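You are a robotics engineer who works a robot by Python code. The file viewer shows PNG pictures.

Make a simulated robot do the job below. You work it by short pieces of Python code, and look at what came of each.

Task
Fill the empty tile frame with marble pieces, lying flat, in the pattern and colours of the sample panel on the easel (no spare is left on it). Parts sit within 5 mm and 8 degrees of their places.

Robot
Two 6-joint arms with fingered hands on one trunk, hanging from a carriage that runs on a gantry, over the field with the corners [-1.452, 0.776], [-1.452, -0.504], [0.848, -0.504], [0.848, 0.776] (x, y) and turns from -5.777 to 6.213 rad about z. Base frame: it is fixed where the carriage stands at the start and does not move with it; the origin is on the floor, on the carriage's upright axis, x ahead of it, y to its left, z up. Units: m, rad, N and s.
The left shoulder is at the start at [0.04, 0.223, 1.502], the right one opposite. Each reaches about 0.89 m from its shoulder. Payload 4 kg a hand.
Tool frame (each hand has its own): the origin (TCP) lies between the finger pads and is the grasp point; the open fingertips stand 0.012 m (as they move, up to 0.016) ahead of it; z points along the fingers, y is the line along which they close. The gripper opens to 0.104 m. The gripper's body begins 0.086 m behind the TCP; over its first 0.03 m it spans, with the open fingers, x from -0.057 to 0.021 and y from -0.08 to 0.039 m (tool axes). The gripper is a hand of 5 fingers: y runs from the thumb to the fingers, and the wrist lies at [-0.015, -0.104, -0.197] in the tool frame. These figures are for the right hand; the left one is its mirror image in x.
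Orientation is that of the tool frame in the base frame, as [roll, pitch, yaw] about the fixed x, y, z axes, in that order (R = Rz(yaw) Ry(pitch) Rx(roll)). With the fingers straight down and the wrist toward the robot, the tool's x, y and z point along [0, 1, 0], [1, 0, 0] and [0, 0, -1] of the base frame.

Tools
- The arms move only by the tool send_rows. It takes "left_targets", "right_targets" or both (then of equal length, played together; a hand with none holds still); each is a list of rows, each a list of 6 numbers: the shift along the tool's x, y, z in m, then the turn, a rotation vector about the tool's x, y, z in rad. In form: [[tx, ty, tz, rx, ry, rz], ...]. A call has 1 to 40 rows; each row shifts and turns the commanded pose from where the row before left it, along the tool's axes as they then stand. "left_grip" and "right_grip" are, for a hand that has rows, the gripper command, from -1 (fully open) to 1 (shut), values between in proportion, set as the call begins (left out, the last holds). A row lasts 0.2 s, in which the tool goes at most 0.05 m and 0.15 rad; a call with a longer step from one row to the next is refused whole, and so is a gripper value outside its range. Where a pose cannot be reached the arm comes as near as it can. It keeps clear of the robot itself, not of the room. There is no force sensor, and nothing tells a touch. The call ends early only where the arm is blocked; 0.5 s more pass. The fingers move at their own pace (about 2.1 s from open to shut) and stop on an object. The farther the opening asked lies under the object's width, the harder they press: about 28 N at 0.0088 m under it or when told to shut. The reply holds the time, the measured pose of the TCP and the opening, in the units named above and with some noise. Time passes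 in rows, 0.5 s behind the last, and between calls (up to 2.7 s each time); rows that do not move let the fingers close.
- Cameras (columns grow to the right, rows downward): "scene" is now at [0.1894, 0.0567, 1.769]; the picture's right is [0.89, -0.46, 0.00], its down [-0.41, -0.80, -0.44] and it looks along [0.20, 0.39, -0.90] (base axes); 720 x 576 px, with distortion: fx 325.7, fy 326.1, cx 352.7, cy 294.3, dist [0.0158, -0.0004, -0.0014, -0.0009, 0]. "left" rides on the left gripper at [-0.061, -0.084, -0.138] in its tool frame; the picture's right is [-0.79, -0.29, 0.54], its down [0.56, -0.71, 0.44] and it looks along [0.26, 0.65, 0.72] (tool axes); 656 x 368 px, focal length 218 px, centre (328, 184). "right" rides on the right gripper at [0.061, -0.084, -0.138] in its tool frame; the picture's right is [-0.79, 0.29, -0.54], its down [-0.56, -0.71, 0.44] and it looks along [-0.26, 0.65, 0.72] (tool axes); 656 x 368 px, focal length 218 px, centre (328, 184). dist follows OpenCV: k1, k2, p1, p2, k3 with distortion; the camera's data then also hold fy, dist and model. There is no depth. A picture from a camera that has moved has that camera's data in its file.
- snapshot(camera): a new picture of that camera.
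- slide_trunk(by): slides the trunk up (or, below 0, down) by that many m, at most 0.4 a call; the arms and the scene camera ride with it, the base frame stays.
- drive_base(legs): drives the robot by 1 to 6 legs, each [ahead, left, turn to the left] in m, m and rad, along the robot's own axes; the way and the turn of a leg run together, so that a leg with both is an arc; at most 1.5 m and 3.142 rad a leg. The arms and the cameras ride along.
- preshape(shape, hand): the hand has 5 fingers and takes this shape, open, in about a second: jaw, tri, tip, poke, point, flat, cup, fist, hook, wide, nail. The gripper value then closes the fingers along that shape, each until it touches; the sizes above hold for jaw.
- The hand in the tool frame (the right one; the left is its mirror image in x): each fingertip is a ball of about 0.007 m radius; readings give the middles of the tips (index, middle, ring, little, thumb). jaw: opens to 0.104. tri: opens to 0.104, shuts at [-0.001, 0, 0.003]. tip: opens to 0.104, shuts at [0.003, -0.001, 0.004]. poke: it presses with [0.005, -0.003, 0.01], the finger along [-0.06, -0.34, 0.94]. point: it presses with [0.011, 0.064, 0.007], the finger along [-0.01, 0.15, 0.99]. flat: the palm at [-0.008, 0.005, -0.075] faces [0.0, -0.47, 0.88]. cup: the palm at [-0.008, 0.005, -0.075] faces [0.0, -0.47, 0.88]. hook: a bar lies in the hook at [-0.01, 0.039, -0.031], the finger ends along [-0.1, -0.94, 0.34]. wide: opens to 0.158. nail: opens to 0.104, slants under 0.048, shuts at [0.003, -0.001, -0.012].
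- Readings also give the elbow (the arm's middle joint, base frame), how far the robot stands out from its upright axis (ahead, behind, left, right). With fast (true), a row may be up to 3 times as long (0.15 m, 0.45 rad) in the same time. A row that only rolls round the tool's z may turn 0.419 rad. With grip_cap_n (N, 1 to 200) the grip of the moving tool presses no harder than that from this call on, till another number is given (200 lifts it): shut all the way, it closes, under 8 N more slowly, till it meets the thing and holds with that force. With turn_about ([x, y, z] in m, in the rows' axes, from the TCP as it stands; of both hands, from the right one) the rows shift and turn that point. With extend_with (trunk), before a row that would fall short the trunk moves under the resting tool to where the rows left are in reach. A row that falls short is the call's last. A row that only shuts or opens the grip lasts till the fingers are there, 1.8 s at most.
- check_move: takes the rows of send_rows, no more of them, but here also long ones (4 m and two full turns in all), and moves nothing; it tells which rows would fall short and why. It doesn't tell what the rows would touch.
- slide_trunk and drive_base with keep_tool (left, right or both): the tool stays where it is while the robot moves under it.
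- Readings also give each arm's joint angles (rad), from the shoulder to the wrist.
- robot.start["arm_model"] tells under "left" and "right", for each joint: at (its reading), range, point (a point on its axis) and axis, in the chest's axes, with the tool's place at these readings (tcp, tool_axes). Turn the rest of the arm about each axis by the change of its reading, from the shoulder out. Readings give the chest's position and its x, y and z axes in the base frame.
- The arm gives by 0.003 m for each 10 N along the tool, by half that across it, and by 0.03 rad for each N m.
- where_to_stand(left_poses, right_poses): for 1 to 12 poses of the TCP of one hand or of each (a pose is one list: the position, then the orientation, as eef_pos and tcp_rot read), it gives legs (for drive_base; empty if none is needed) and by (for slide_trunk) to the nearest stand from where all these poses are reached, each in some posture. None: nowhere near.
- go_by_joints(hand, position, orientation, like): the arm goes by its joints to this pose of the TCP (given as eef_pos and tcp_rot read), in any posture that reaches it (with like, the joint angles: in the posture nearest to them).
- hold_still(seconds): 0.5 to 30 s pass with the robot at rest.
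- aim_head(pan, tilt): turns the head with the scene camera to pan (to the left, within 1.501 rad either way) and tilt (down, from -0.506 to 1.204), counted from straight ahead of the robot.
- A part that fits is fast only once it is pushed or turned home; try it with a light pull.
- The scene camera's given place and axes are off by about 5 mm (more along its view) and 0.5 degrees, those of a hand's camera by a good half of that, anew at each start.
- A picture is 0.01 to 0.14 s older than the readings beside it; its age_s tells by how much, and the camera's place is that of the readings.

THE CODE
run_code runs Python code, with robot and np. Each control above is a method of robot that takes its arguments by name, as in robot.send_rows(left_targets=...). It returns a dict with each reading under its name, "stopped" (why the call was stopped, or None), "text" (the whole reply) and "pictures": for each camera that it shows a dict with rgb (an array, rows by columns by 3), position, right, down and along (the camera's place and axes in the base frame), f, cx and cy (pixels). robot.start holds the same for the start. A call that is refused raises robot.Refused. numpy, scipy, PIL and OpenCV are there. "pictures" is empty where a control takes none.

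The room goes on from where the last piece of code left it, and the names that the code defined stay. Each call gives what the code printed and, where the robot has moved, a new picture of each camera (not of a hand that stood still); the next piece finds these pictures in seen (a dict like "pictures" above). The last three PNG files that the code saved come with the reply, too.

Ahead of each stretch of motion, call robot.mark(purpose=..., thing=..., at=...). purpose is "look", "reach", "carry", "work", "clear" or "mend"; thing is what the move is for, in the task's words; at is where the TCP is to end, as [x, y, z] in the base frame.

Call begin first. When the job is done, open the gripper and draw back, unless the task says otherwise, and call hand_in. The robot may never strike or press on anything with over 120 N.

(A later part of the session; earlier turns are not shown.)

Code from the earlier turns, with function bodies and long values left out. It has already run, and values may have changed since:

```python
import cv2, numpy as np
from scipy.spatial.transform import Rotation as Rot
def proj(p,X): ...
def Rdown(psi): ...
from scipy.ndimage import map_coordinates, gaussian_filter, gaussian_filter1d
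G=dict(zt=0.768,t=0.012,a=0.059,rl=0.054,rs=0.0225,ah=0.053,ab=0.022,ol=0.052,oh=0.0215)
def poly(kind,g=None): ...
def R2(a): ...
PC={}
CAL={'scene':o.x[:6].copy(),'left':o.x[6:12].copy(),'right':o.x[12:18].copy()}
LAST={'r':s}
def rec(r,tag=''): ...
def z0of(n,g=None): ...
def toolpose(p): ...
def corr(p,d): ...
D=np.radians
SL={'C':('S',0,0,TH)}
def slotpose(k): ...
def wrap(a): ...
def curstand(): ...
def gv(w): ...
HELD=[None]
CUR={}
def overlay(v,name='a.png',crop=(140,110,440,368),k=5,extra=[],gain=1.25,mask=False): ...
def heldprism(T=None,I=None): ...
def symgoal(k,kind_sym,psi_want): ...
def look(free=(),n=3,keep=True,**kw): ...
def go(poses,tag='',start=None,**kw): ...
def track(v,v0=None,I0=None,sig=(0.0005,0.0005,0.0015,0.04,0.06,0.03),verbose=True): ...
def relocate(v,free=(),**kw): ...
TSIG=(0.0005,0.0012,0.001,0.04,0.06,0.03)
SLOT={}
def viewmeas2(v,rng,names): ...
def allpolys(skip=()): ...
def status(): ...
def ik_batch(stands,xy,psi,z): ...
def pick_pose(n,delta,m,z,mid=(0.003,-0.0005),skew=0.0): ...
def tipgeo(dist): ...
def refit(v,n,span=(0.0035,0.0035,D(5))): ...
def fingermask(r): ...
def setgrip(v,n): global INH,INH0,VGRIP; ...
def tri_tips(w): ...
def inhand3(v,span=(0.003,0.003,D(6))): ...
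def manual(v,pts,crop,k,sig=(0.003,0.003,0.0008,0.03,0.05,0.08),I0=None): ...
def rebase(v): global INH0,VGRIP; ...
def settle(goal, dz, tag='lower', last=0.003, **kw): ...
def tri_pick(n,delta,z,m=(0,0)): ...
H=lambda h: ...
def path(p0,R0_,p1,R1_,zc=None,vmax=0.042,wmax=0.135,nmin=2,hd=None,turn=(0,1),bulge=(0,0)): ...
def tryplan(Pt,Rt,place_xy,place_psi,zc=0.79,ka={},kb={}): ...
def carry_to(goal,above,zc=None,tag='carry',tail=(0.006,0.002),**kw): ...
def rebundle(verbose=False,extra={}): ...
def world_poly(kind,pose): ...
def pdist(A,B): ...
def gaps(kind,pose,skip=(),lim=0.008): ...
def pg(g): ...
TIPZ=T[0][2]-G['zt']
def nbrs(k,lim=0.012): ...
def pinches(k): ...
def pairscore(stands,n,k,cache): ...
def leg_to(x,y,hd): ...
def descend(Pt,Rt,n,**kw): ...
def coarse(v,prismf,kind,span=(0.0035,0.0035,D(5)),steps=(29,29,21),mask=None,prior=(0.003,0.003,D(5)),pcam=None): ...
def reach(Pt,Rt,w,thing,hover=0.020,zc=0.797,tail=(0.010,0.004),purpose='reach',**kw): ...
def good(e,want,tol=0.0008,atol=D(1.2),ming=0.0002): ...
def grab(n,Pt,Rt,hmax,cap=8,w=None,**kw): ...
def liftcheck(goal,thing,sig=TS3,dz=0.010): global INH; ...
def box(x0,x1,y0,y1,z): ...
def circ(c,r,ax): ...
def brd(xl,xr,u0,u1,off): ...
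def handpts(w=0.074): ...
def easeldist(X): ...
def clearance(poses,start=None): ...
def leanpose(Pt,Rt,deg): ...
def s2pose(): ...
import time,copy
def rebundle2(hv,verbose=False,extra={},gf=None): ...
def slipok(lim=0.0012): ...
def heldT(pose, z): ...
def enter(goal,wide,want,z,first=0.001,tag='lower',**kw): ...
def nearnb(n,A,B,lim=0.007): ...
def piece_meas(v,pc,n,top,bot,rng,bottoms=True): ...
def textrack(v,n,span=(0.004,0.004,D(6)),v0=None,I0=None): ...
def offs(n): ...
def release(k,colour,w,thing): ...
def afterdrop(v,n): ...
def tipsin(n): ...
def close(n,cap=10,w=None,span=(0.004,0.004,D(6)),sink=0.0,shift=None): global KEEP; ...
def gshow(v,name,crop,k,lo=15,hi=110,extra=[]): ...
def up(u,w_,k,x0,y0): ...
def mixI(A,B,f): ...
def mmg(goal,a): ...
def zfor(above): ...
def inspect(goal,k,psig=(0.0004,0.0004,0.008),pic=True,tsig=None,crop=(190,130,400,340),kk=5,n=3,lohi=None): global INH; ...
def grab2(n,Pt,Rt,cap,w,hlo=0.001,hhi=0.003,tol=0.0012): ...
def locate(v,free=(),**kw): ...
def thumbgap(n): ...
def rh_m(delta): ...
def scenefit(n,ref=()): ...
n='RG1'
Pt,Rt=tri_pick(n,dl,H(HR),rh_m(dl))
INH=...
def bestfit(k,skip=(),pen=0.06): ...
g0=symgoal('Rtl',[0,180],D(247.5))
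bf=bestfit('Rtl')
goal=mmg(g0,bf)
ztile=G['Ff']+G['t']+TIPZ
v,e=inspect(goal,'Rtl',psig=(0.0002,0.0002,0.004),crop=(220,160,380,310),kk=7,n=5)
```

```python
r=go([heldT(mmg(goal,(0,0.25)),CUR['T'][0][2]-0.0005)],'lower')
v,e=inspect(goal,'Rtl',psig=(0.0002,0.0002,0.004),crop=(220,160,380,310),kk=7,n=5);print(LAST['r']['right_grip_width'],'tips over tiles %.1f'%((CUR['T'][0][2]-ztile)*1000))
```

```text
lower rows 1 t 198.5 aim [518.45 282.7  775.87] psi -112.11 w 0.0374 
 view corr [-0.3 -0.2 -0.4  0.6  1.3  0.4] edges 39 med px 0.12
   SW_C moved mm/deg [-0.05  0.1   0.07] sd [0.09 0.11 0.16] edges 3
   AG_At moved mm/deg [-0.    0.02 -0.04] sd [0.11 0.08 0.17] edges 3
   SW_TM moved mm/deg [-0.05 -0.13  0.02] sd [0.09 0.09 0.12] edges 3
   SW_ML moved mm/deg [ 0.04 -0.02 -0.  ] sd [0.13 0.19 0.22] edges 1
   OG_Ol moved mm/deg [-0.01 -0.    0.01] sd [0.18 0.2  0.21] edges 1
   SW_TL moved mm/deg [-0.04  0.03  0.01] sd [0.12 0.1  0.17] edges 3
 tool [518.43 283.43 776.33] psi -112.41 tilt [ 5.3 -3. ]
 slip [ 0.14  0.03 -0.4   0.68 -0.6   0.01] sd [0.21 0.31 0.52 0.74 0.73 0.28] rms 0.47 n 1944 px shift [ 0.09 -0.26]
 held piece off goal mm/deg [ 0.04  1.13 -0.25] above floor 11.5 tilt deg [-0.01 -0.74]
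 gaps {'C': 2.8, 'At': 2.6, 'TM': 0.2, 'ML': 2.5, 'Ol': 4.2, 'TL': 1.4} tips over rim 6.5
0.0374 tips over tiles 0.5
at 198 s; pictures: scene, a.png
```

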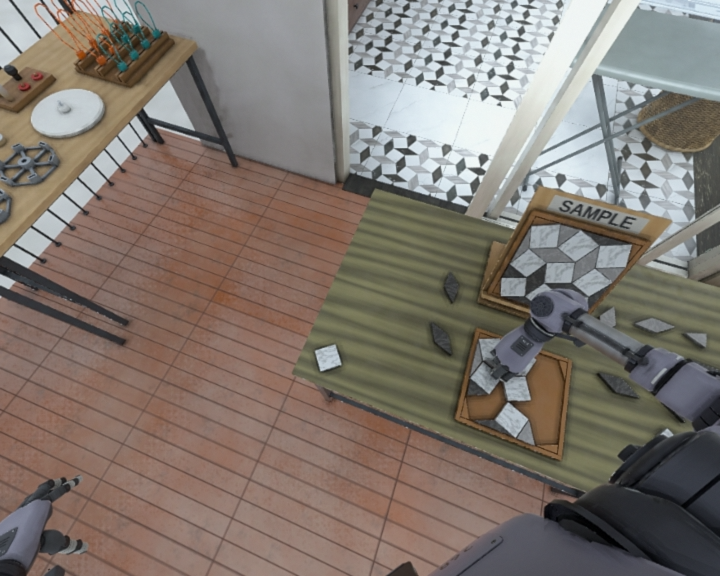

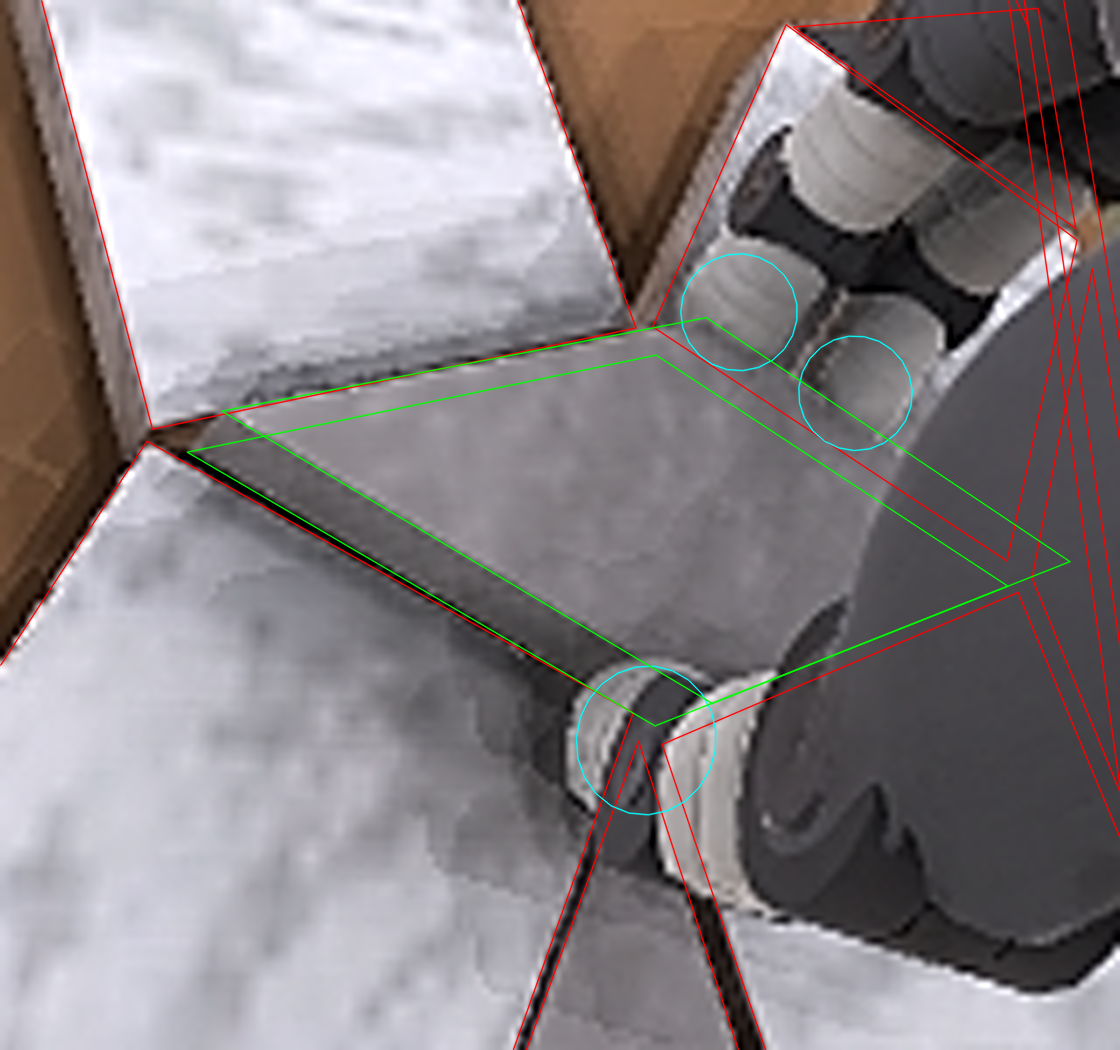

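```python
r=go([heldT(mmg(goal,(0,-0.15)),CUR['T'][0][2])],'lower')
v,e=inspect(goal,'Rtl',psig=(0.0002,0.0002,0.004),crop=(220,160,380,310),kk=7,n=5);print(LAST['r']['right_grip_width'],'tips over tiles %.1f'%((CUR['T'][0][2]-ztile)*1000))
```

```text
lower rows 1 t 199.1 aim [518.38 282.13 776.33] psi -112.16 w 0.0374 
 view corr [ 0.8 -0.9  0.4 -1.3 -0.3 -0.5] edges 40 med px 0.11
   SW_C moved mm/deg [-0.05  0.17  0.05] sd [0.08 0.11 0.16] edges 3
   AG_At moved mm/deg [ 0.   -0.04  0.  ] sd [0.11 0.09 0.17] edges 3
   SW_TM moved mm/deg [-0.08 -0.13  0.14] sd [0.1  0.09 0.12] edges 3
   SW_ML moved mm/deg [ 0.1  -0.04 -0.03] sd [0.14 0.19 0.22] edges 1
   OG_Ol moved mm/deg [ 0.05 -0.03 -0.05] sd [0.16 0.19 0.2 ] edges 2
   SW_TL moved mm/deg [ 0.   -0.05 -0.01] sd [0.12 0.1  0.17] edges 3
 tool [518.53 282.31 776.34] psi -111.85 tilt [ 5.9 -5.8]
 slip [-0.06 -0.   -0.    0.78 -0.71 -0.34] sd [0.22 0.32 0.54 0.75 0.76 0.28] rms 0.46 n 1944 px shift [0.02 0.15]
 held piece off goal mm/deg [-0.01  0.15  0.67] above floor 11.1 tilt deg [ 0.04 -0.71]
 gaps {'C': 2.4, 'At': 3.6, 'TM': 1.0, 'ML': 1.1, 'Ol': 3.9, 'TL': 2.9} tips over rim 6.5
0.0374 tips over tiles 0.5
at 199 s; pictures: scene, a.png
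```

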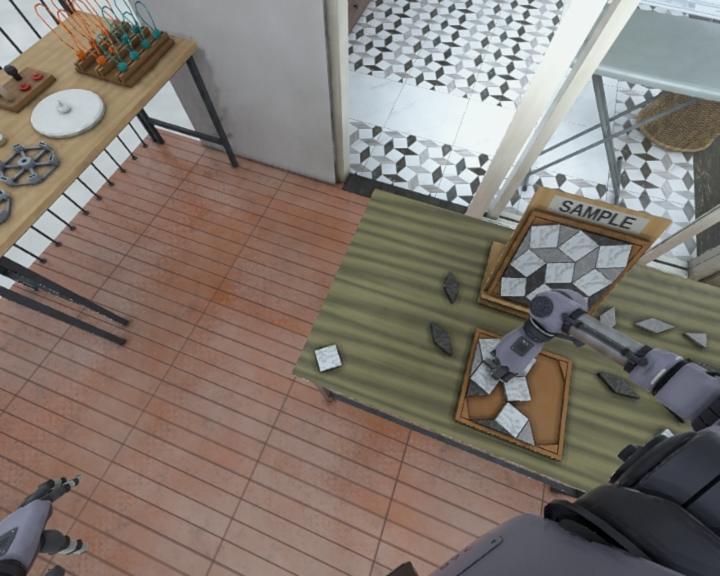

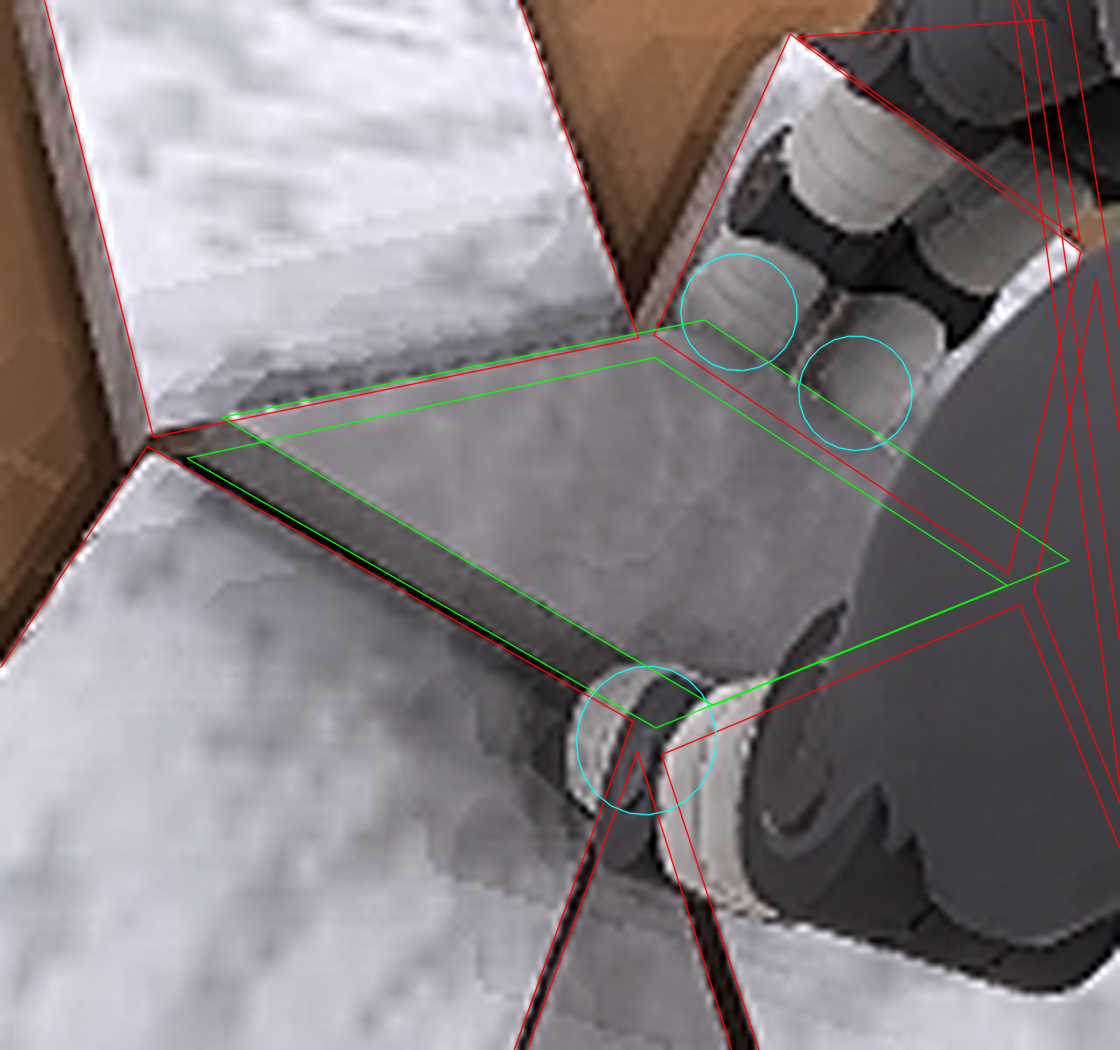

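```python
v=release('Rtl','G',0.047,'grey rhombus, top left');overlay(v,crop=(200,140,400,340),k=5,gain=1.5)
```

```text
open 200.5 0.0464 [[0.0072, 0.0288, 0.0041], [-0.0102, 0.0289, 0.0044], [0.0, -0.0318, 0.0025]]
 view corr [ 0.3 -1.5 -0.9  0.4 -0.7  1.1] edges 42 med px 0.15
 tool [518.54 280.63 775.98] psi -111.84 tilt [ 3.  -9.3]
  veining RG_Rtl [-2.04 -0.22 -0.68] rms 0.59 n 1246
  by veining [-3.53 -0.93 -0.2 ]
 view corr [ 0.2 -1.5 -1.   0.4 -0.4  0.9] edges 45 med px 0.11
   RG_Rtl moved mm/deg [-0.34  0.17 -0.09] sd [0.19 0.14 0.23] edges 3
   SW_C moved mm/deg [ 0.11 -0.23 -0.05] sd [0.1  0.12 0.19] edges 4
   AG_At moved mm/deg [-0.04  0.    0.  ] sd [0.15 0.1  0.23] edges 3
   SW_TM moved mm/deg [ 0.03  0.21 -0.13] sd [0.12 0.11 0.13] edges 4
   SW_ML moved mm/deg [-0.21 -0.5  -0.11] sd [0.38 0.23 0.43] edges 1
   SW_TL moved mm/deg [-0.01  0.03 -0.  ] sd [0.14 0.12 0.23] edges 3
   SW_C [ 0.42 -0.37  0.22]
   AG_Ab [ 1.5  -1.35 -0.05]
   SW_BM [ 0.98 -1.29 -0.42]
   AG_At [ 0.9  -1.56 -0.17]
   AD_Al [ 1.25 -0.46  1.16]
   SW_TM [-0.11 -1.77  0.91]
   SW_ML [ 0.51 -1.6  -0.22]
   OD_Ob [ 1.02 -0.16 -0.03]
   OG_Ol [-1.49 -0.63  0.02]
   SW_TL [-0.8   0.35  0.23]
   RG_Rtl [-3.88 -0.76 -0.29]
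 gaps {'C': 3.0, 'At': 4.4, 'TM': 2.2, 'ML': 1.2, 'Ol': 1.5, 'TL': 1.5}
at 200 s; pictures: scene, right, a.png
```

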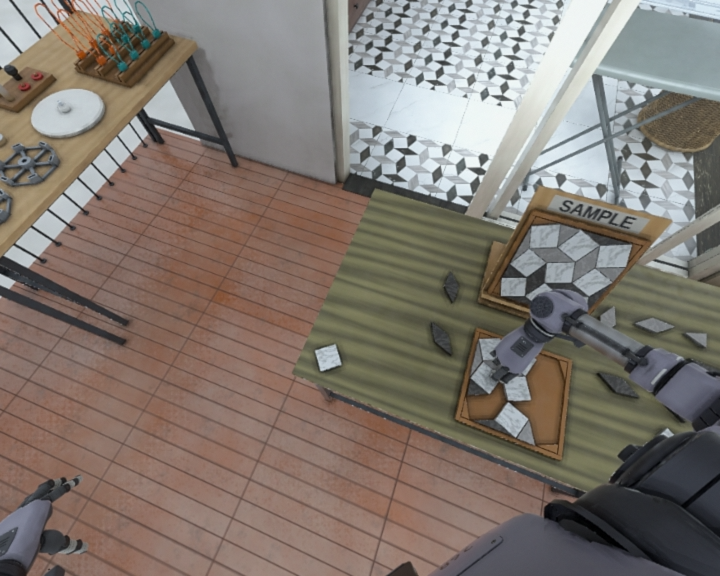

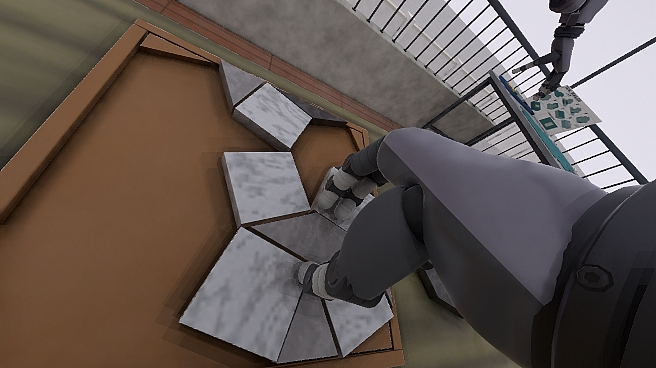

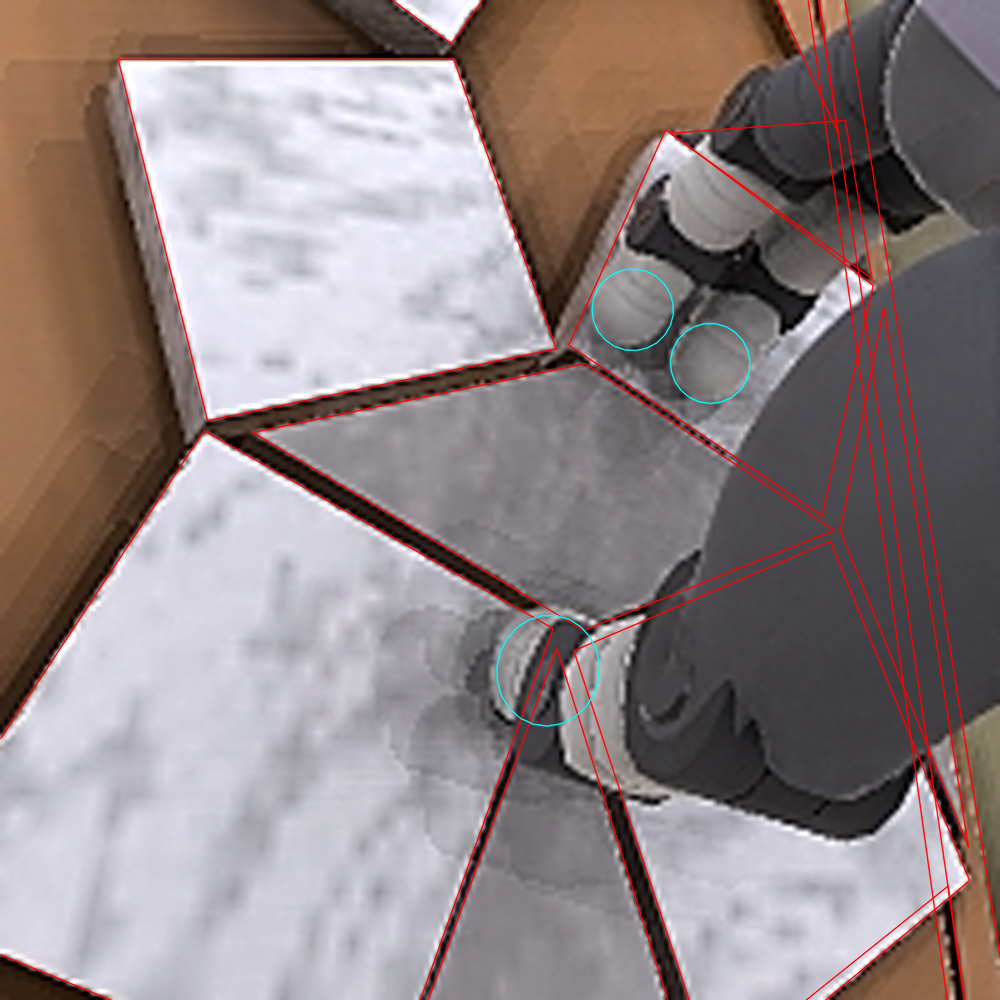

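```python
n='RG_Rtl';P,R=CUR['T'];c=np.r_[PC[n][:2],0];P0=np.array([c[0]-0.001,c[1]+0.0004,P[2]]);zp=ztile+0.0004-0.0018
robot.mark(purpose='work',thing='grey rhombus, top left',at=[float(P0[0]+0.0034),float(P0[1]),float(zp)])
r=go([(P+[0,0,0.004],R)],'up');v=look();P,R=CUR['T']
ph=np.r_[P0[:2],P[2]];pp=np.r_[P0[:2],zp]
r=go([(ph,R),(ph,R),(ph+[0,0,-0.001],R),(pp+[0,0,0.001],R),(pp,R),(pp+[0.0017,0,0],R),(pp+[0.0036,0,0],R)],'drag',right_grip=gv(0.012))
v=look(skip=[n]);c0_,rms=textrack(v,n);print(np.array(r['right_fingertips'])[[0,1,4]].tolist())
PC[n]=c0_;print(offs(n));relocate(v,[n],rngs=(1.5,),psig=(0.0006,0.0006,0.008));print(offs(n));overlay(v,crop=(200,140,400,340),k=5,gain=1.5)
```

```text
up rows 1 t 201.1 aim [518.58 280.67 780.04] psi -111.84 w 0.0475 
 view corr [-0.1 -0.  -0.1  0.5  0.7 -0.2] edges 46 med px 0.14
 tool [517.81 280.35 778.37] psi -111.89 tilt [ 2.7 -9.6]
drag rows 7 t 203.0 aim [522.08 281.35 774.45] psi -111.89 w 0.0124 
 view corr [-0.1 -0.2 -1.  -1.4 -0.9 -0.3] edges 41 med px 0.13
 tool [523.04 280.81 775.09] psi -111.83 tilt [ 3.5 -9.7]
  veining RG_Rtl [ 0.04 -1.3   0.63] rms 1.04 n 475
[[0.0061, 0.0087, 0.003], [-0.0098, 0.0087, 0.0025], [0.0005, -0.0085, 0.0015]]
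[-3.84 -2.06  0.34]
 view corr [-0.1 -0.2 -1.  -1.5 -0.9 -0.3] edges 43 med px 0.13
   RG_Rtl moved mm/deg [-0.09  0.94 -0.11] sd [0.21 0.15 0.28] edges 2
[-3.93 -1.12  0.23]
at 203 s; pictures: scene, right, a.png
```

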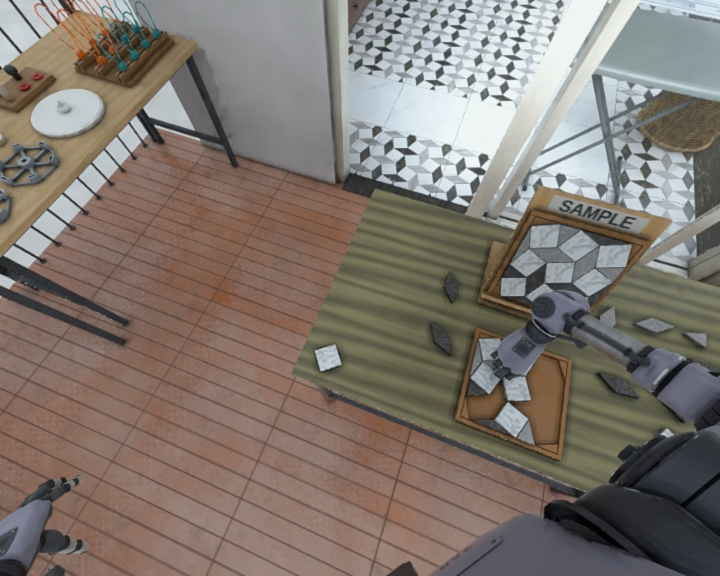

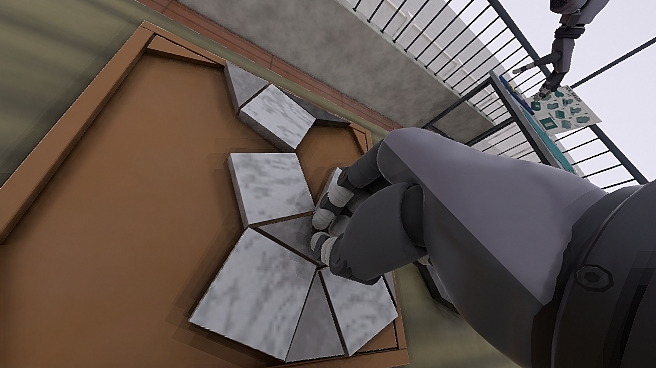

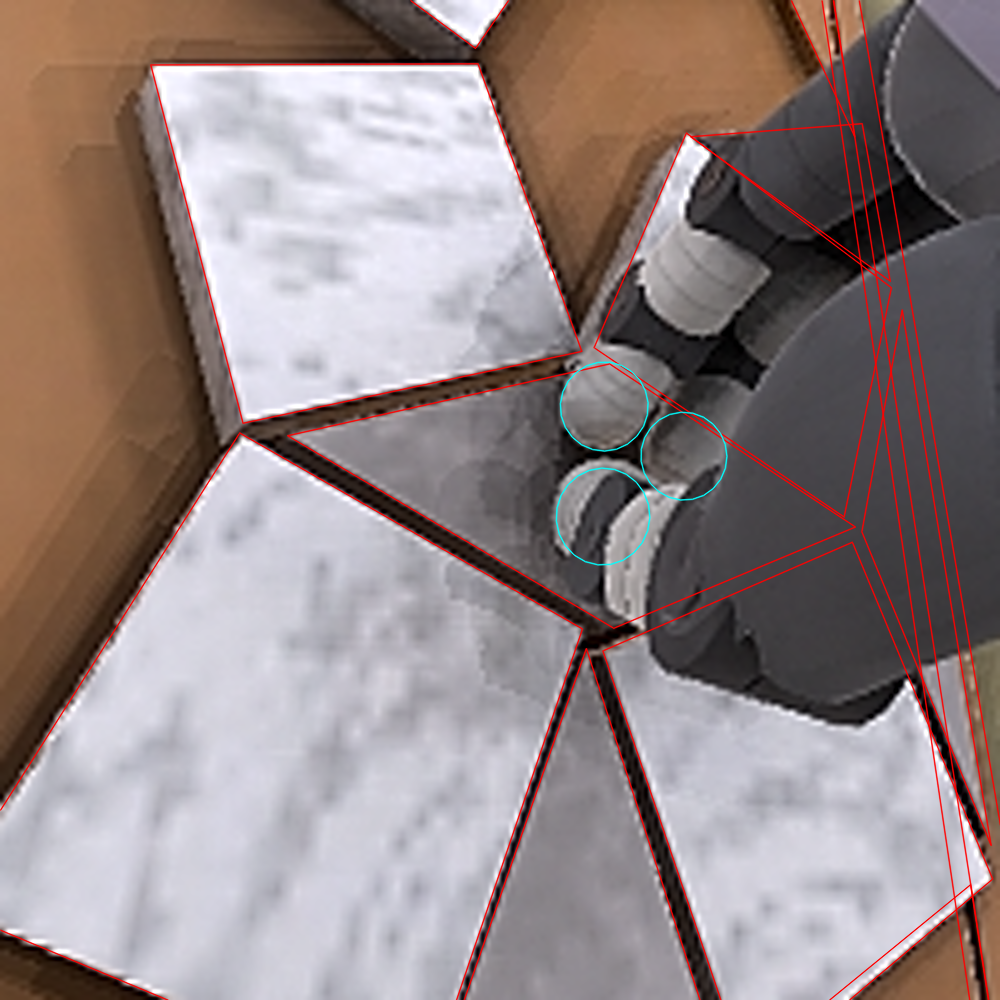

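```python
CUR['T']=toolpose(v['p']);P,R=CUR['T'];pp=P+[0,0,-0.0025]
robot.mark(purpose='work',thing='grey rhombus, top left',at=[float(pp[0]+0.0034),float(pp[1]),float(pp[2])])
r=go([(pp,R),(pp+[0.0017,0.0002,0],R),(pp+[0.0036,0.0005,0],R)],'drag')
v=look(skip=[n]);print(np.array(r['right_fingertips'])[[0,1,4]].tolist(),r['right_grip_width'])
def topsearch(v,n,span=(0.004,0.003,D(3)),steps=(33,25,7)):
    pc=corr(v['p'],CAL['right']);c=PC[n].copy();best=None;L=np.log(gaussian_filter(v['lum'],0.5)+10);z=z0of(n)+G['t'];V=poly(n[0]);S=[]
    for i in range(len(V)):
        a,b=V[i],V[(i+1)%len(V)];t=b-a;nn=np.array([t[1],-t[0]])/np.linalg.norm(t)
        for u in np.linspace(0.1,0.9,24): S.append(np.r_[a+u*t-nn*0.0007,a+u*t+nn*0.0007])
    S=np.array(S);W=lambda e,X:proj(pc,np.c_[X@R2(c[2]+e[2]).T+c[:2]+e[:2],np.full(len(X),z)])
    ii=np.round(W(np.zeros(3),S[:,:2])).astype(int);fm=cv2.dilate(v['mask'].astype(np.uint8),np.ones((5,5),np.uint8))>0
    ok=(ii[:,0]>8)&(ii[:,0]<647)&(ii[:,1]>8)&(ii[:,1]<359);ok[ok]=~fm[ii[ok,1],ii[ok,0]];S=S[ok]
    gr=np.stack(np.meshgrid(*[np.linspace(-a,a,m) for a,m in zip(span,steps)],indexing='ij'),-1).reshape(-1,3)
    f=lambda X,e:map_coordinates(L,W(e,X)[:,::-1].T,order=1)
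    sc_=np.array([np.mean(f(S[:,:2],e)-f(S[:,2:],e)) for e in gr]);e=gr[sc_.argmax()];print('  search',n,np.round(e*[1e3,1e3,57.3],2),'score %.2f'%sc_.max(),len(S));return c+e
PC[n]=topsearch(v,n);relocate(v,[n],rngs=(1.2,),psig=(0.0006,0.0006,0.008));CUR['T']=toolpose(v['p']);print(offs(n));overlay(v,crop=(200,140,400,340),k=5,gain=1.5)
```

```text
drag rows 3 t 204.1 aim [526.64 281.3  772.59] psi -111.83 w 0.0124 
 view corr [ 0.1 -0.4  1.3 -0.1 -0.6 -1. ] edges 40 med px 0.17
 tool [524.2  282.69 776.52] psi -111.87 tilt [  0.5 -10.8]
[[0.0065, 0.0138, 0.0043], [-0.0103, 0.0129, 0.0044], [0.0, -0.0138, 0.0035]] 0.0124
  search RG_Rtl [ 0.5   0.75 -1.  ] score 0.85 36
 view corr [ 0.1 -0.4  1.4  0.1 -0.7 -1. ] edges 42 med px 0.13
   RG_Rtl moved mm/deg [-0.27 -0.26  0.24] sd [0.22 0.19 0.32] edges 2
[-3.7  -0.63 -0.53]
at 204 s; pictures: scene, a.png
```

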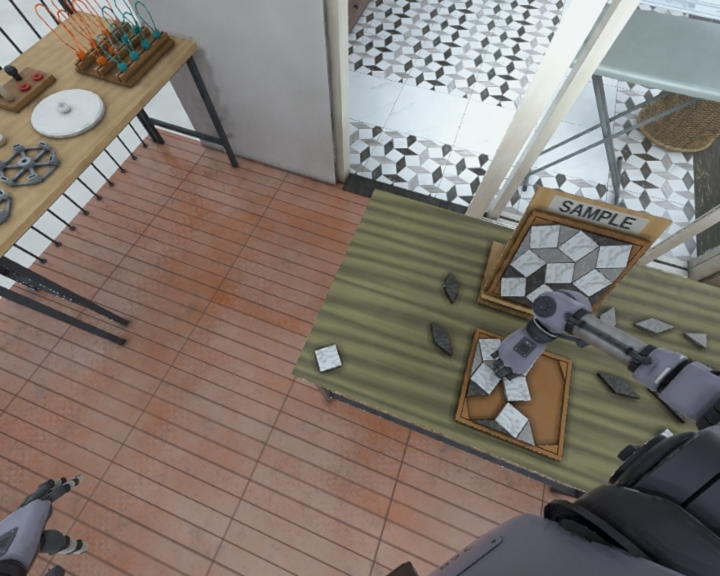

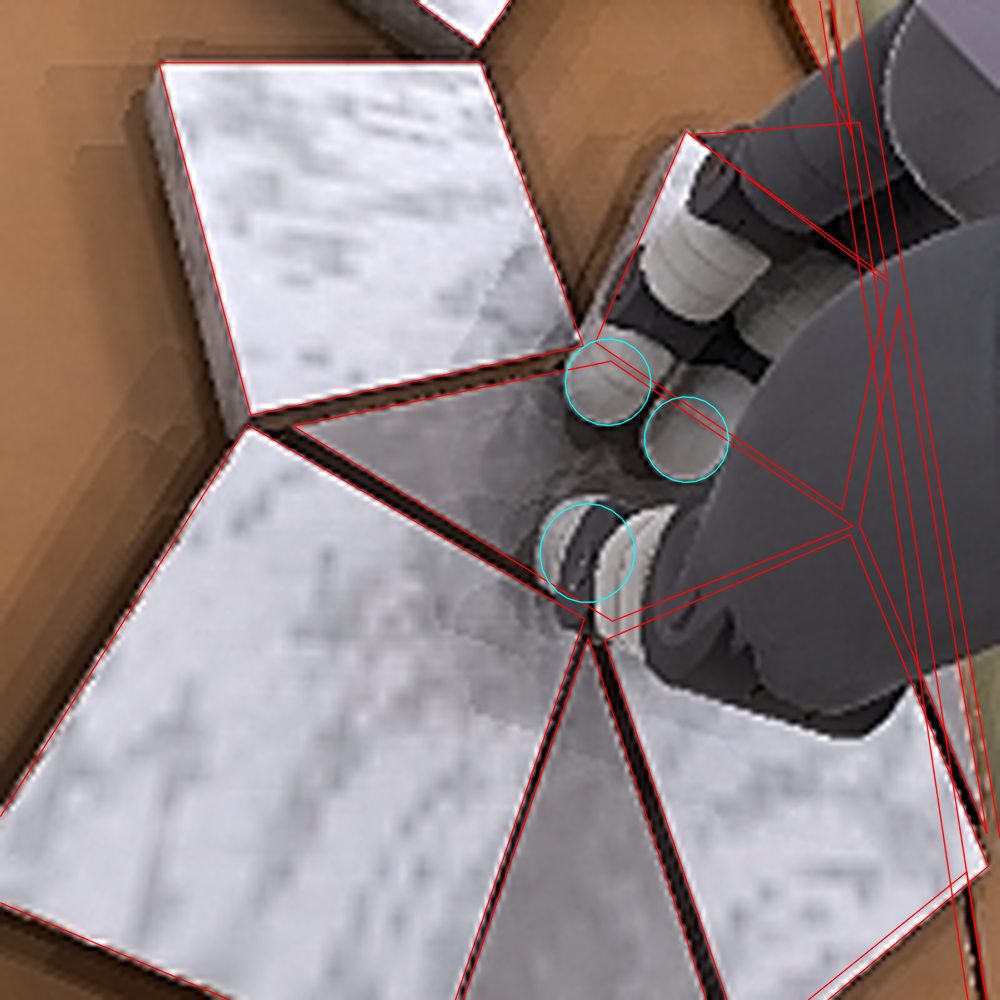

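```python
P,R=CUR['T'];robot.mark(purpose='clear',thing='grey rhombus, top left',at=[float(P[0]),float(P[1]),0.82])
r=go([(P+[0,0,0.008],R),(P+[0,0,0.024],R),(P+[0,0,0.044],R)],'up')
v=look([k for k in SLOT],n=6,rngs=(2.5,1.2),psig=(0.0004,0.0004,0.008));status();overlay(v,crop=(150,60,450,368),k=4,gain=1.3)
print(curstand())
```

```text
up rows 3 t 205.3 aim [524.2  282.63 820.47] psi -111.86 w 0.0134 
 view corr [ 0.3 -0.3 -0.3  0.3 -1.2 -0.5] edges 53 med px 0.08
   SW_C moved mm/deg [-0.16  0.11  0.  ] sd [0.11 0.12 0.22] edges 4
   AG_Ab moved mm/deg [-0.2  -0.12  0.01] sd [0.14 0.18 0.3 ] edges 3
   SW_BM moved mm/deg [-0.13 -0.12 -0.03] sd [0.14 0.14 0.28] edges 4
   AG_At moved mm/deg [-0.02  0.27 -0.06] sd [0.15 0.1  0.24] edges 3
   AD_Al moved mm/deg [0.09 0.06 0.04] sd [0.38 0.31 0.44] edges 2
   SW_TM moved mm/deg [ 0.39 -0.16 -1.15] sd [0.19 0.37 0.28] edges 2
   SW_ML moved mm/deg [-0.38  0.18  0.22] sd [0.15 0.19 0.34] edges 3
   OD_Ob moved mm/deg [-0.11 -0.02 -0.06] sd [0.38 0.25 0.39] edges 3
   OG_Ol moved mm/deg [-0.05 -0.02  0.06] sd [0.3  0.39 0.39] edges 1
   SW_TL moved mm/deg [-0.14  0.26 -0.06] sd [0.15 0.11 0.24] edges 4
   RG_Rtl moved mm/deg [-0.05  0.06  0.09] sd [0.21 0.14 0.25] edges 4
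 tool [525.62 282.65 816.83] psi -111.88 tilt [ 3.3 -9.4]
   SW_C [ 0.26 -0.26  0.22]
   AG_Ab [ 1.3  -1.47 -0.03]
   SW_BM [ 0.85 -1.4  -0.45]
   AG_At [ 0.88 -1.29 -0.23]
   AD_Al [ 1.34 -0.4   1.2 ]
   SW_TM [ 0.28 -1.93 -0.24]
   SW_ML [ 0.13 -1.43 -0.01]
   OD_Ob [ 0.91 -0.18 -0.09]
   OG_Ol [-1.54 -0.65  0.08]
   SW_TL [-0.94  0.62  0.17]
   RG_Rtl [-3.75 -0.58 -0.44]
(np.float64(0.355), np.float64(-0.1797), np.float64(2.4425653056849757), np.float64(1.3619))
at 205 s; pictures: scene, right, a.png
```

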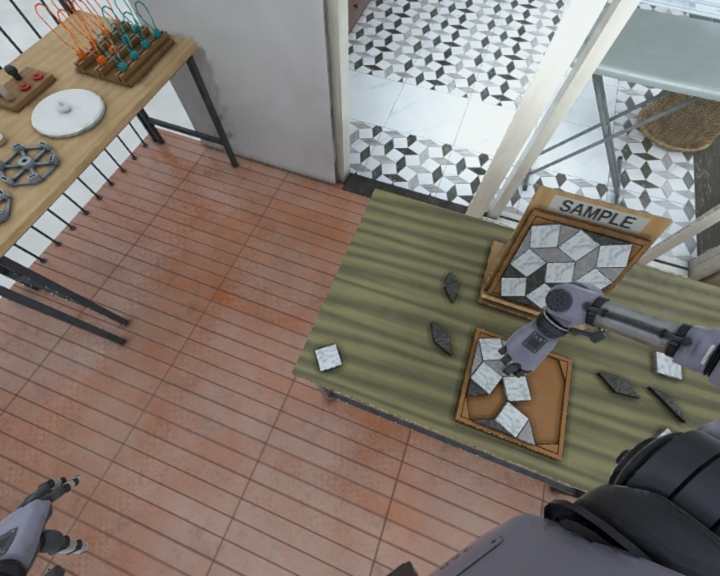

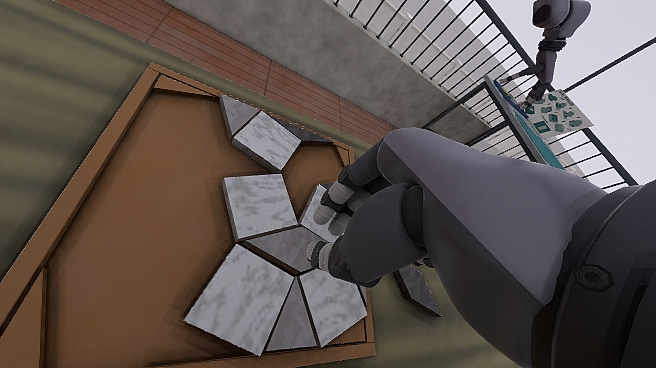

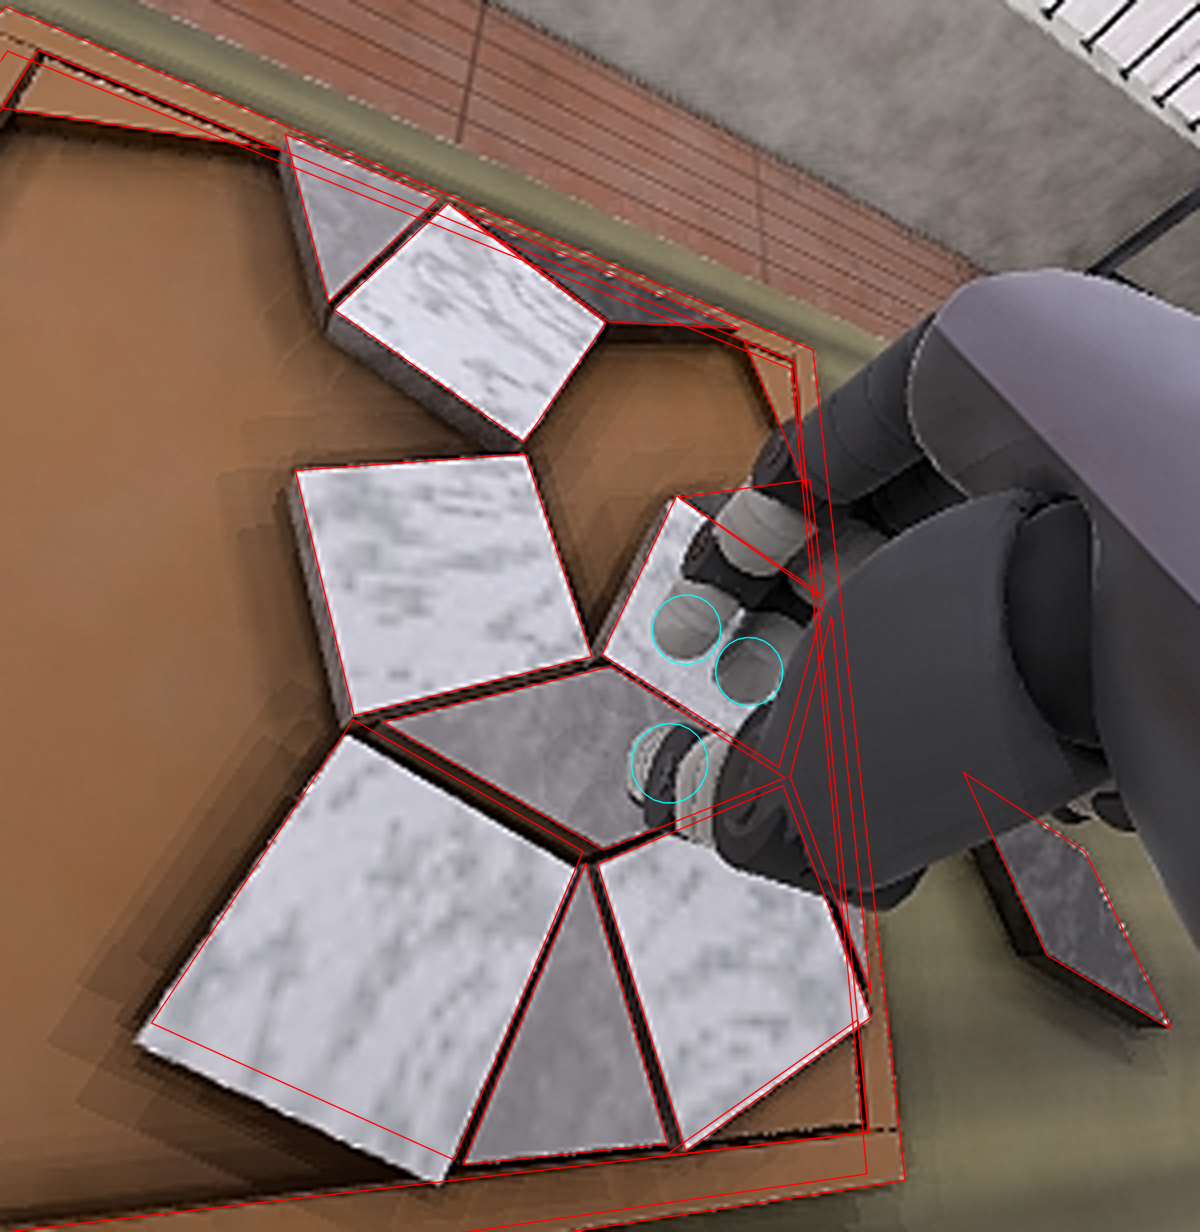

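```python
n='SW_TM';PC[n]=topsearch(v,n,span=(0.005,0.005,D(3)),steps=(31,31,7));relocate(v,[n,'AG_At','RG_Rtl','SW_TL'],rngs=(1.2,),psig=(0.0006,0.0006,0.01));CUR['T']=toolpose(v['p']);status()
print(pg(gaps('S',PC[n],skip=[n])));bestfit('Ot');bestfit('Rtr');bestfit('BL');bestfit('Rbl');overlay(v,crop=(150,60,450,368),k=4,gain=1.3)
import itertools
st=[(x,y,D(h),z) for x in np.arange(0.10,0.40,0.03) for y in (-0.26,-0.22,-0.18,-0.15) for h in (120,127,134,140,147,155) for z in (1.362,1.40,1.44)]
cache={};t0=time.time()
sc1=pairscore(st,'S4','BL',cache);sc2=pairscore(st,'RD2','Rbl',cache);s_=np.minimum(sc1,sc2);cs=curstand();print(time.time()-t0)
cost=np.array([np.hypot(a[0]-cs[0],a[1]-cs[1])+0.3*abs(a[2]-cs[2])+abs(a[3]-cs[3]) for a in st])
for i in np.argsort(-(s_-0.5*cost))[:12]:print(np.round([st[i][0],st[i][1],np.degrees(st[i][2]),st[i][3]],3),round(sc1[i],2),round(sc2[i],2),round(cost[i],2))
```

```text
search SW_TM [ 1.67  3.   -1.  ] score 1.49 96
 view corr [ 0.2 -0.2 -0.3  0.4 -0.9 -0.2] edges 55 med px 0.07
   SW_TM moved mm/deg [-0.05  0.27  0.02] sd [0.11 0.09 0.16] edges 4
   AG_At moved mm/deg [ 0.05  0.02 -0.04] sd [0.14 0.09 0.25] edges 3
   RG_Rtl moved mm/deg [0.   0.02 0.02] sd [0.22 0.14 0.27] edges 4
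   SW_TL moved mm/deg [ 0.05  0.04 -0.04] sd [0.15 0.11 0.25] edges 4
   SW_C [ 0.26 -0.26  0.22]
   AG_Ab [ 1.3  -1.47 -0.03]
   SW_BM [ 0.85 -1.4  -0.45]
   AG_At [ 0.93 -1.27 -0.27]
   AD_Al [ 1.34 -0.4   1.2 ]
   SW_TM [ 1.9   1.33 -1.22]
   SW_ML [ 0.13 -1.43 -0.01]
   OD_Ob [ 0.91 -0.18 -0.09]
   OG_Ol [-1.54 -0.65  0.08]
   SW_TL [-0.89  0.66  0.12]
   RG_Rtl [-3.75 -0.55 -0.42]
{'C': 4.0, 'At': 1.4, 'TL': 5.3, 'Rtl': 5.8, 'rim': 0.1}
 best pose in Ot [ 3.13 -0.66 -1.24] {'TM': 1.0, 'rim': 1.0, 'fill': 2.9}
code135:5: RuntimeWarning: divide by zero encountered in log
  g=np.array(list(gaps(SL[k][0],sp+x*[1e-3,1e-3,D(1)],skip=skip).values()))*1000;return 0.5*np.log(np.exp(-g/0.5).sum())+pen*0.5*(x[:2]**2).sum()
scipy/optimize/_optimize.py:869: RuntimeWarning: invalid value encountered in subtract
  np.max(np.abs(fsim[0] - fsim[1:])) <= fatol):
 best pose in Rtr [11.87 -7.54  0.57] {}
 best pose in BL [ 1.35 -0.23 -0.27] {'BM': 2.2, 'Al': 1.4, 'ML': 1.9, 'Ob': 1.7, 'rim': 1.7, 'fill': 2.6}
 best pose in Rbl [ 0.13 -1.5  -0.14] {'C': 2.4, 'BM': 2.5, 'Al': 3.0, 'ML': 2.1, 'Ob': 2.8, 'Rtl': 6.0}
3.215975761413574
[  0.28  -0.26 140.     1.4 ] 0.51 0.51 0.15
[  0.37  -0.26 147.     1.4 ] 0.5 0.51 0.16
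[  0.34  -0.26 147.     1.44] 0.53 0.51 0.2
[  0.28  -0.26 140.     1.44] 0.5 0.51 0.19
[  0.31  -0.26 147.     1.44] 0.54 0.51 0.21
[  0.25  -0.26 140.     1.44] 0.54 0.51 0.21
[  0.37  -0.26 147.     1.44] 0.5 0.51 0.2
[  0.22  -0.22 140.     1.44] 0.52 0.51 0.22
[  0.31  -0.22 147.     1.44] 0.48 0.51 0.18
[  0.28  -0.26 147.     1.44] 0.53 0.51 0.22
[  0.31  -0.26 140.     1.4 ] 0.46 0.51 0.13
[  0.22  -0.26 140.     1.44] 0.54 0.51 0.24
at 205 s; pictures: a.png
```

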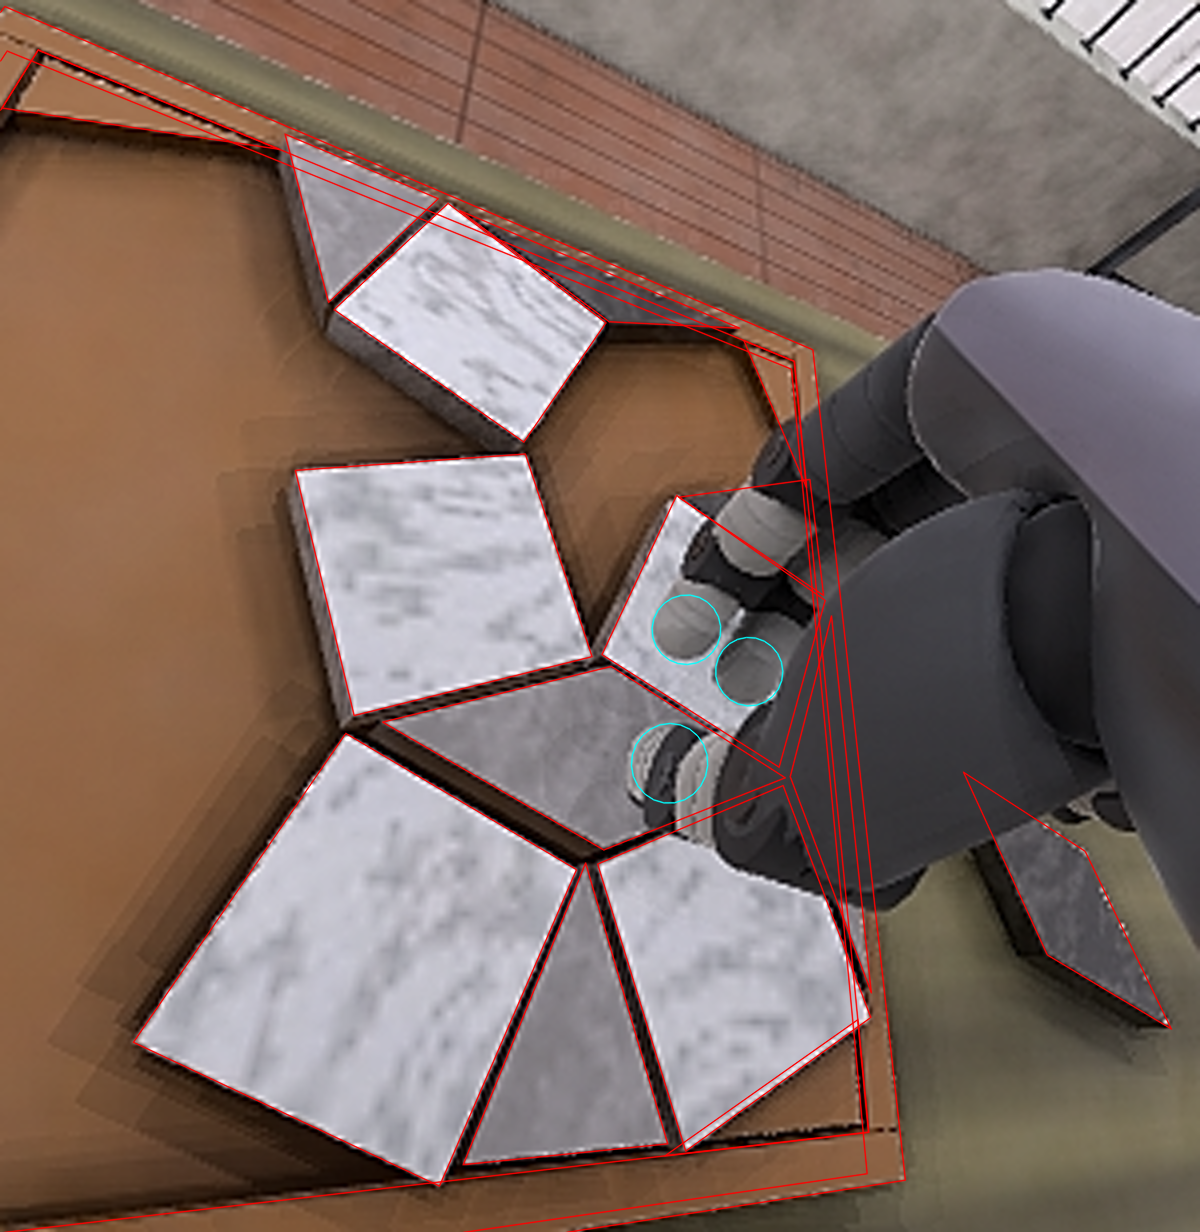

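```python
n='SW_TM';P,R=CUR['T'];nn=np.array([np.cos(D(66.3)),np.sin(D(66.3))]);tt=np.array([-nn[1],nn[0]])
Rt=Rdown(D(247))@Rot.from_rotvec([D(-7),0,0]).as_matrix();TH=np.array([0.0003,-0.0375,0.0030])
def thumb_at(gap,z,d=0.004): 
    c=np.r_[PC[n][:2]+nn*(G['a']/2+0.0064+gap)+tt*d,z];return c-Rt@TH
Ph=thumb_at(0.003,0.7673+0.012);poses=path(P,R,Ph+[0,0,0.008],Rt,zc=P[2])+[(Ph,Rt)]
print(clearance(poses+[(thumb_at(0.003,0.7673),Rt)]),'finger z',(thumb_at(0.003,0.7673)+Rt@[0,0.037,0.004])[2]-0.0083-G['Ff']-G['t'])
robot.mark(purpose='mend',thing='white square, top middle',at=[*map(float,thumb_at(-0.002,0.7673))])
r=go(poses,'reach',right_grip=gv(0.06));v=look([n],psig=(0.0003,0.0003,0.005));print(np.array(r['right_fingertips'])[[0,1,4]].tolist(),tipsin(n).tolist());overlay(v,crop=(190,130,430,368),k=4,gain=1.3)
```

```text
[89 55 48 45 41 36] finger z 0.0029162035127902625
reach rows 5 t 206.8 aim [561.55 325.19 786.85] psi -113.00 w 0.0579 
 view corr [-0.2 -0.9 -0.7 -0.8  0.   0.6] edges 34 med px 0.08
   SW_TM moved mm/deg [ 1.05 -0.53 -0.03] sd [0.14 0.11 0.22] edges 4
 tool [560.39 324.42 787.21] psi -112.81 tilt [ -49.2 -110.8]
[[0.0089, 0.037, 0.0035], [-0.01, 0.0374, 0.0043], [0.0, -0.0379, 0.003]] [[-3.7, 36.6, 36.0], [15.2, 37.4, 35.3], [6.4, -37.7, 27.5]]
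at 207 s; pictures: scene, right, a.png
```

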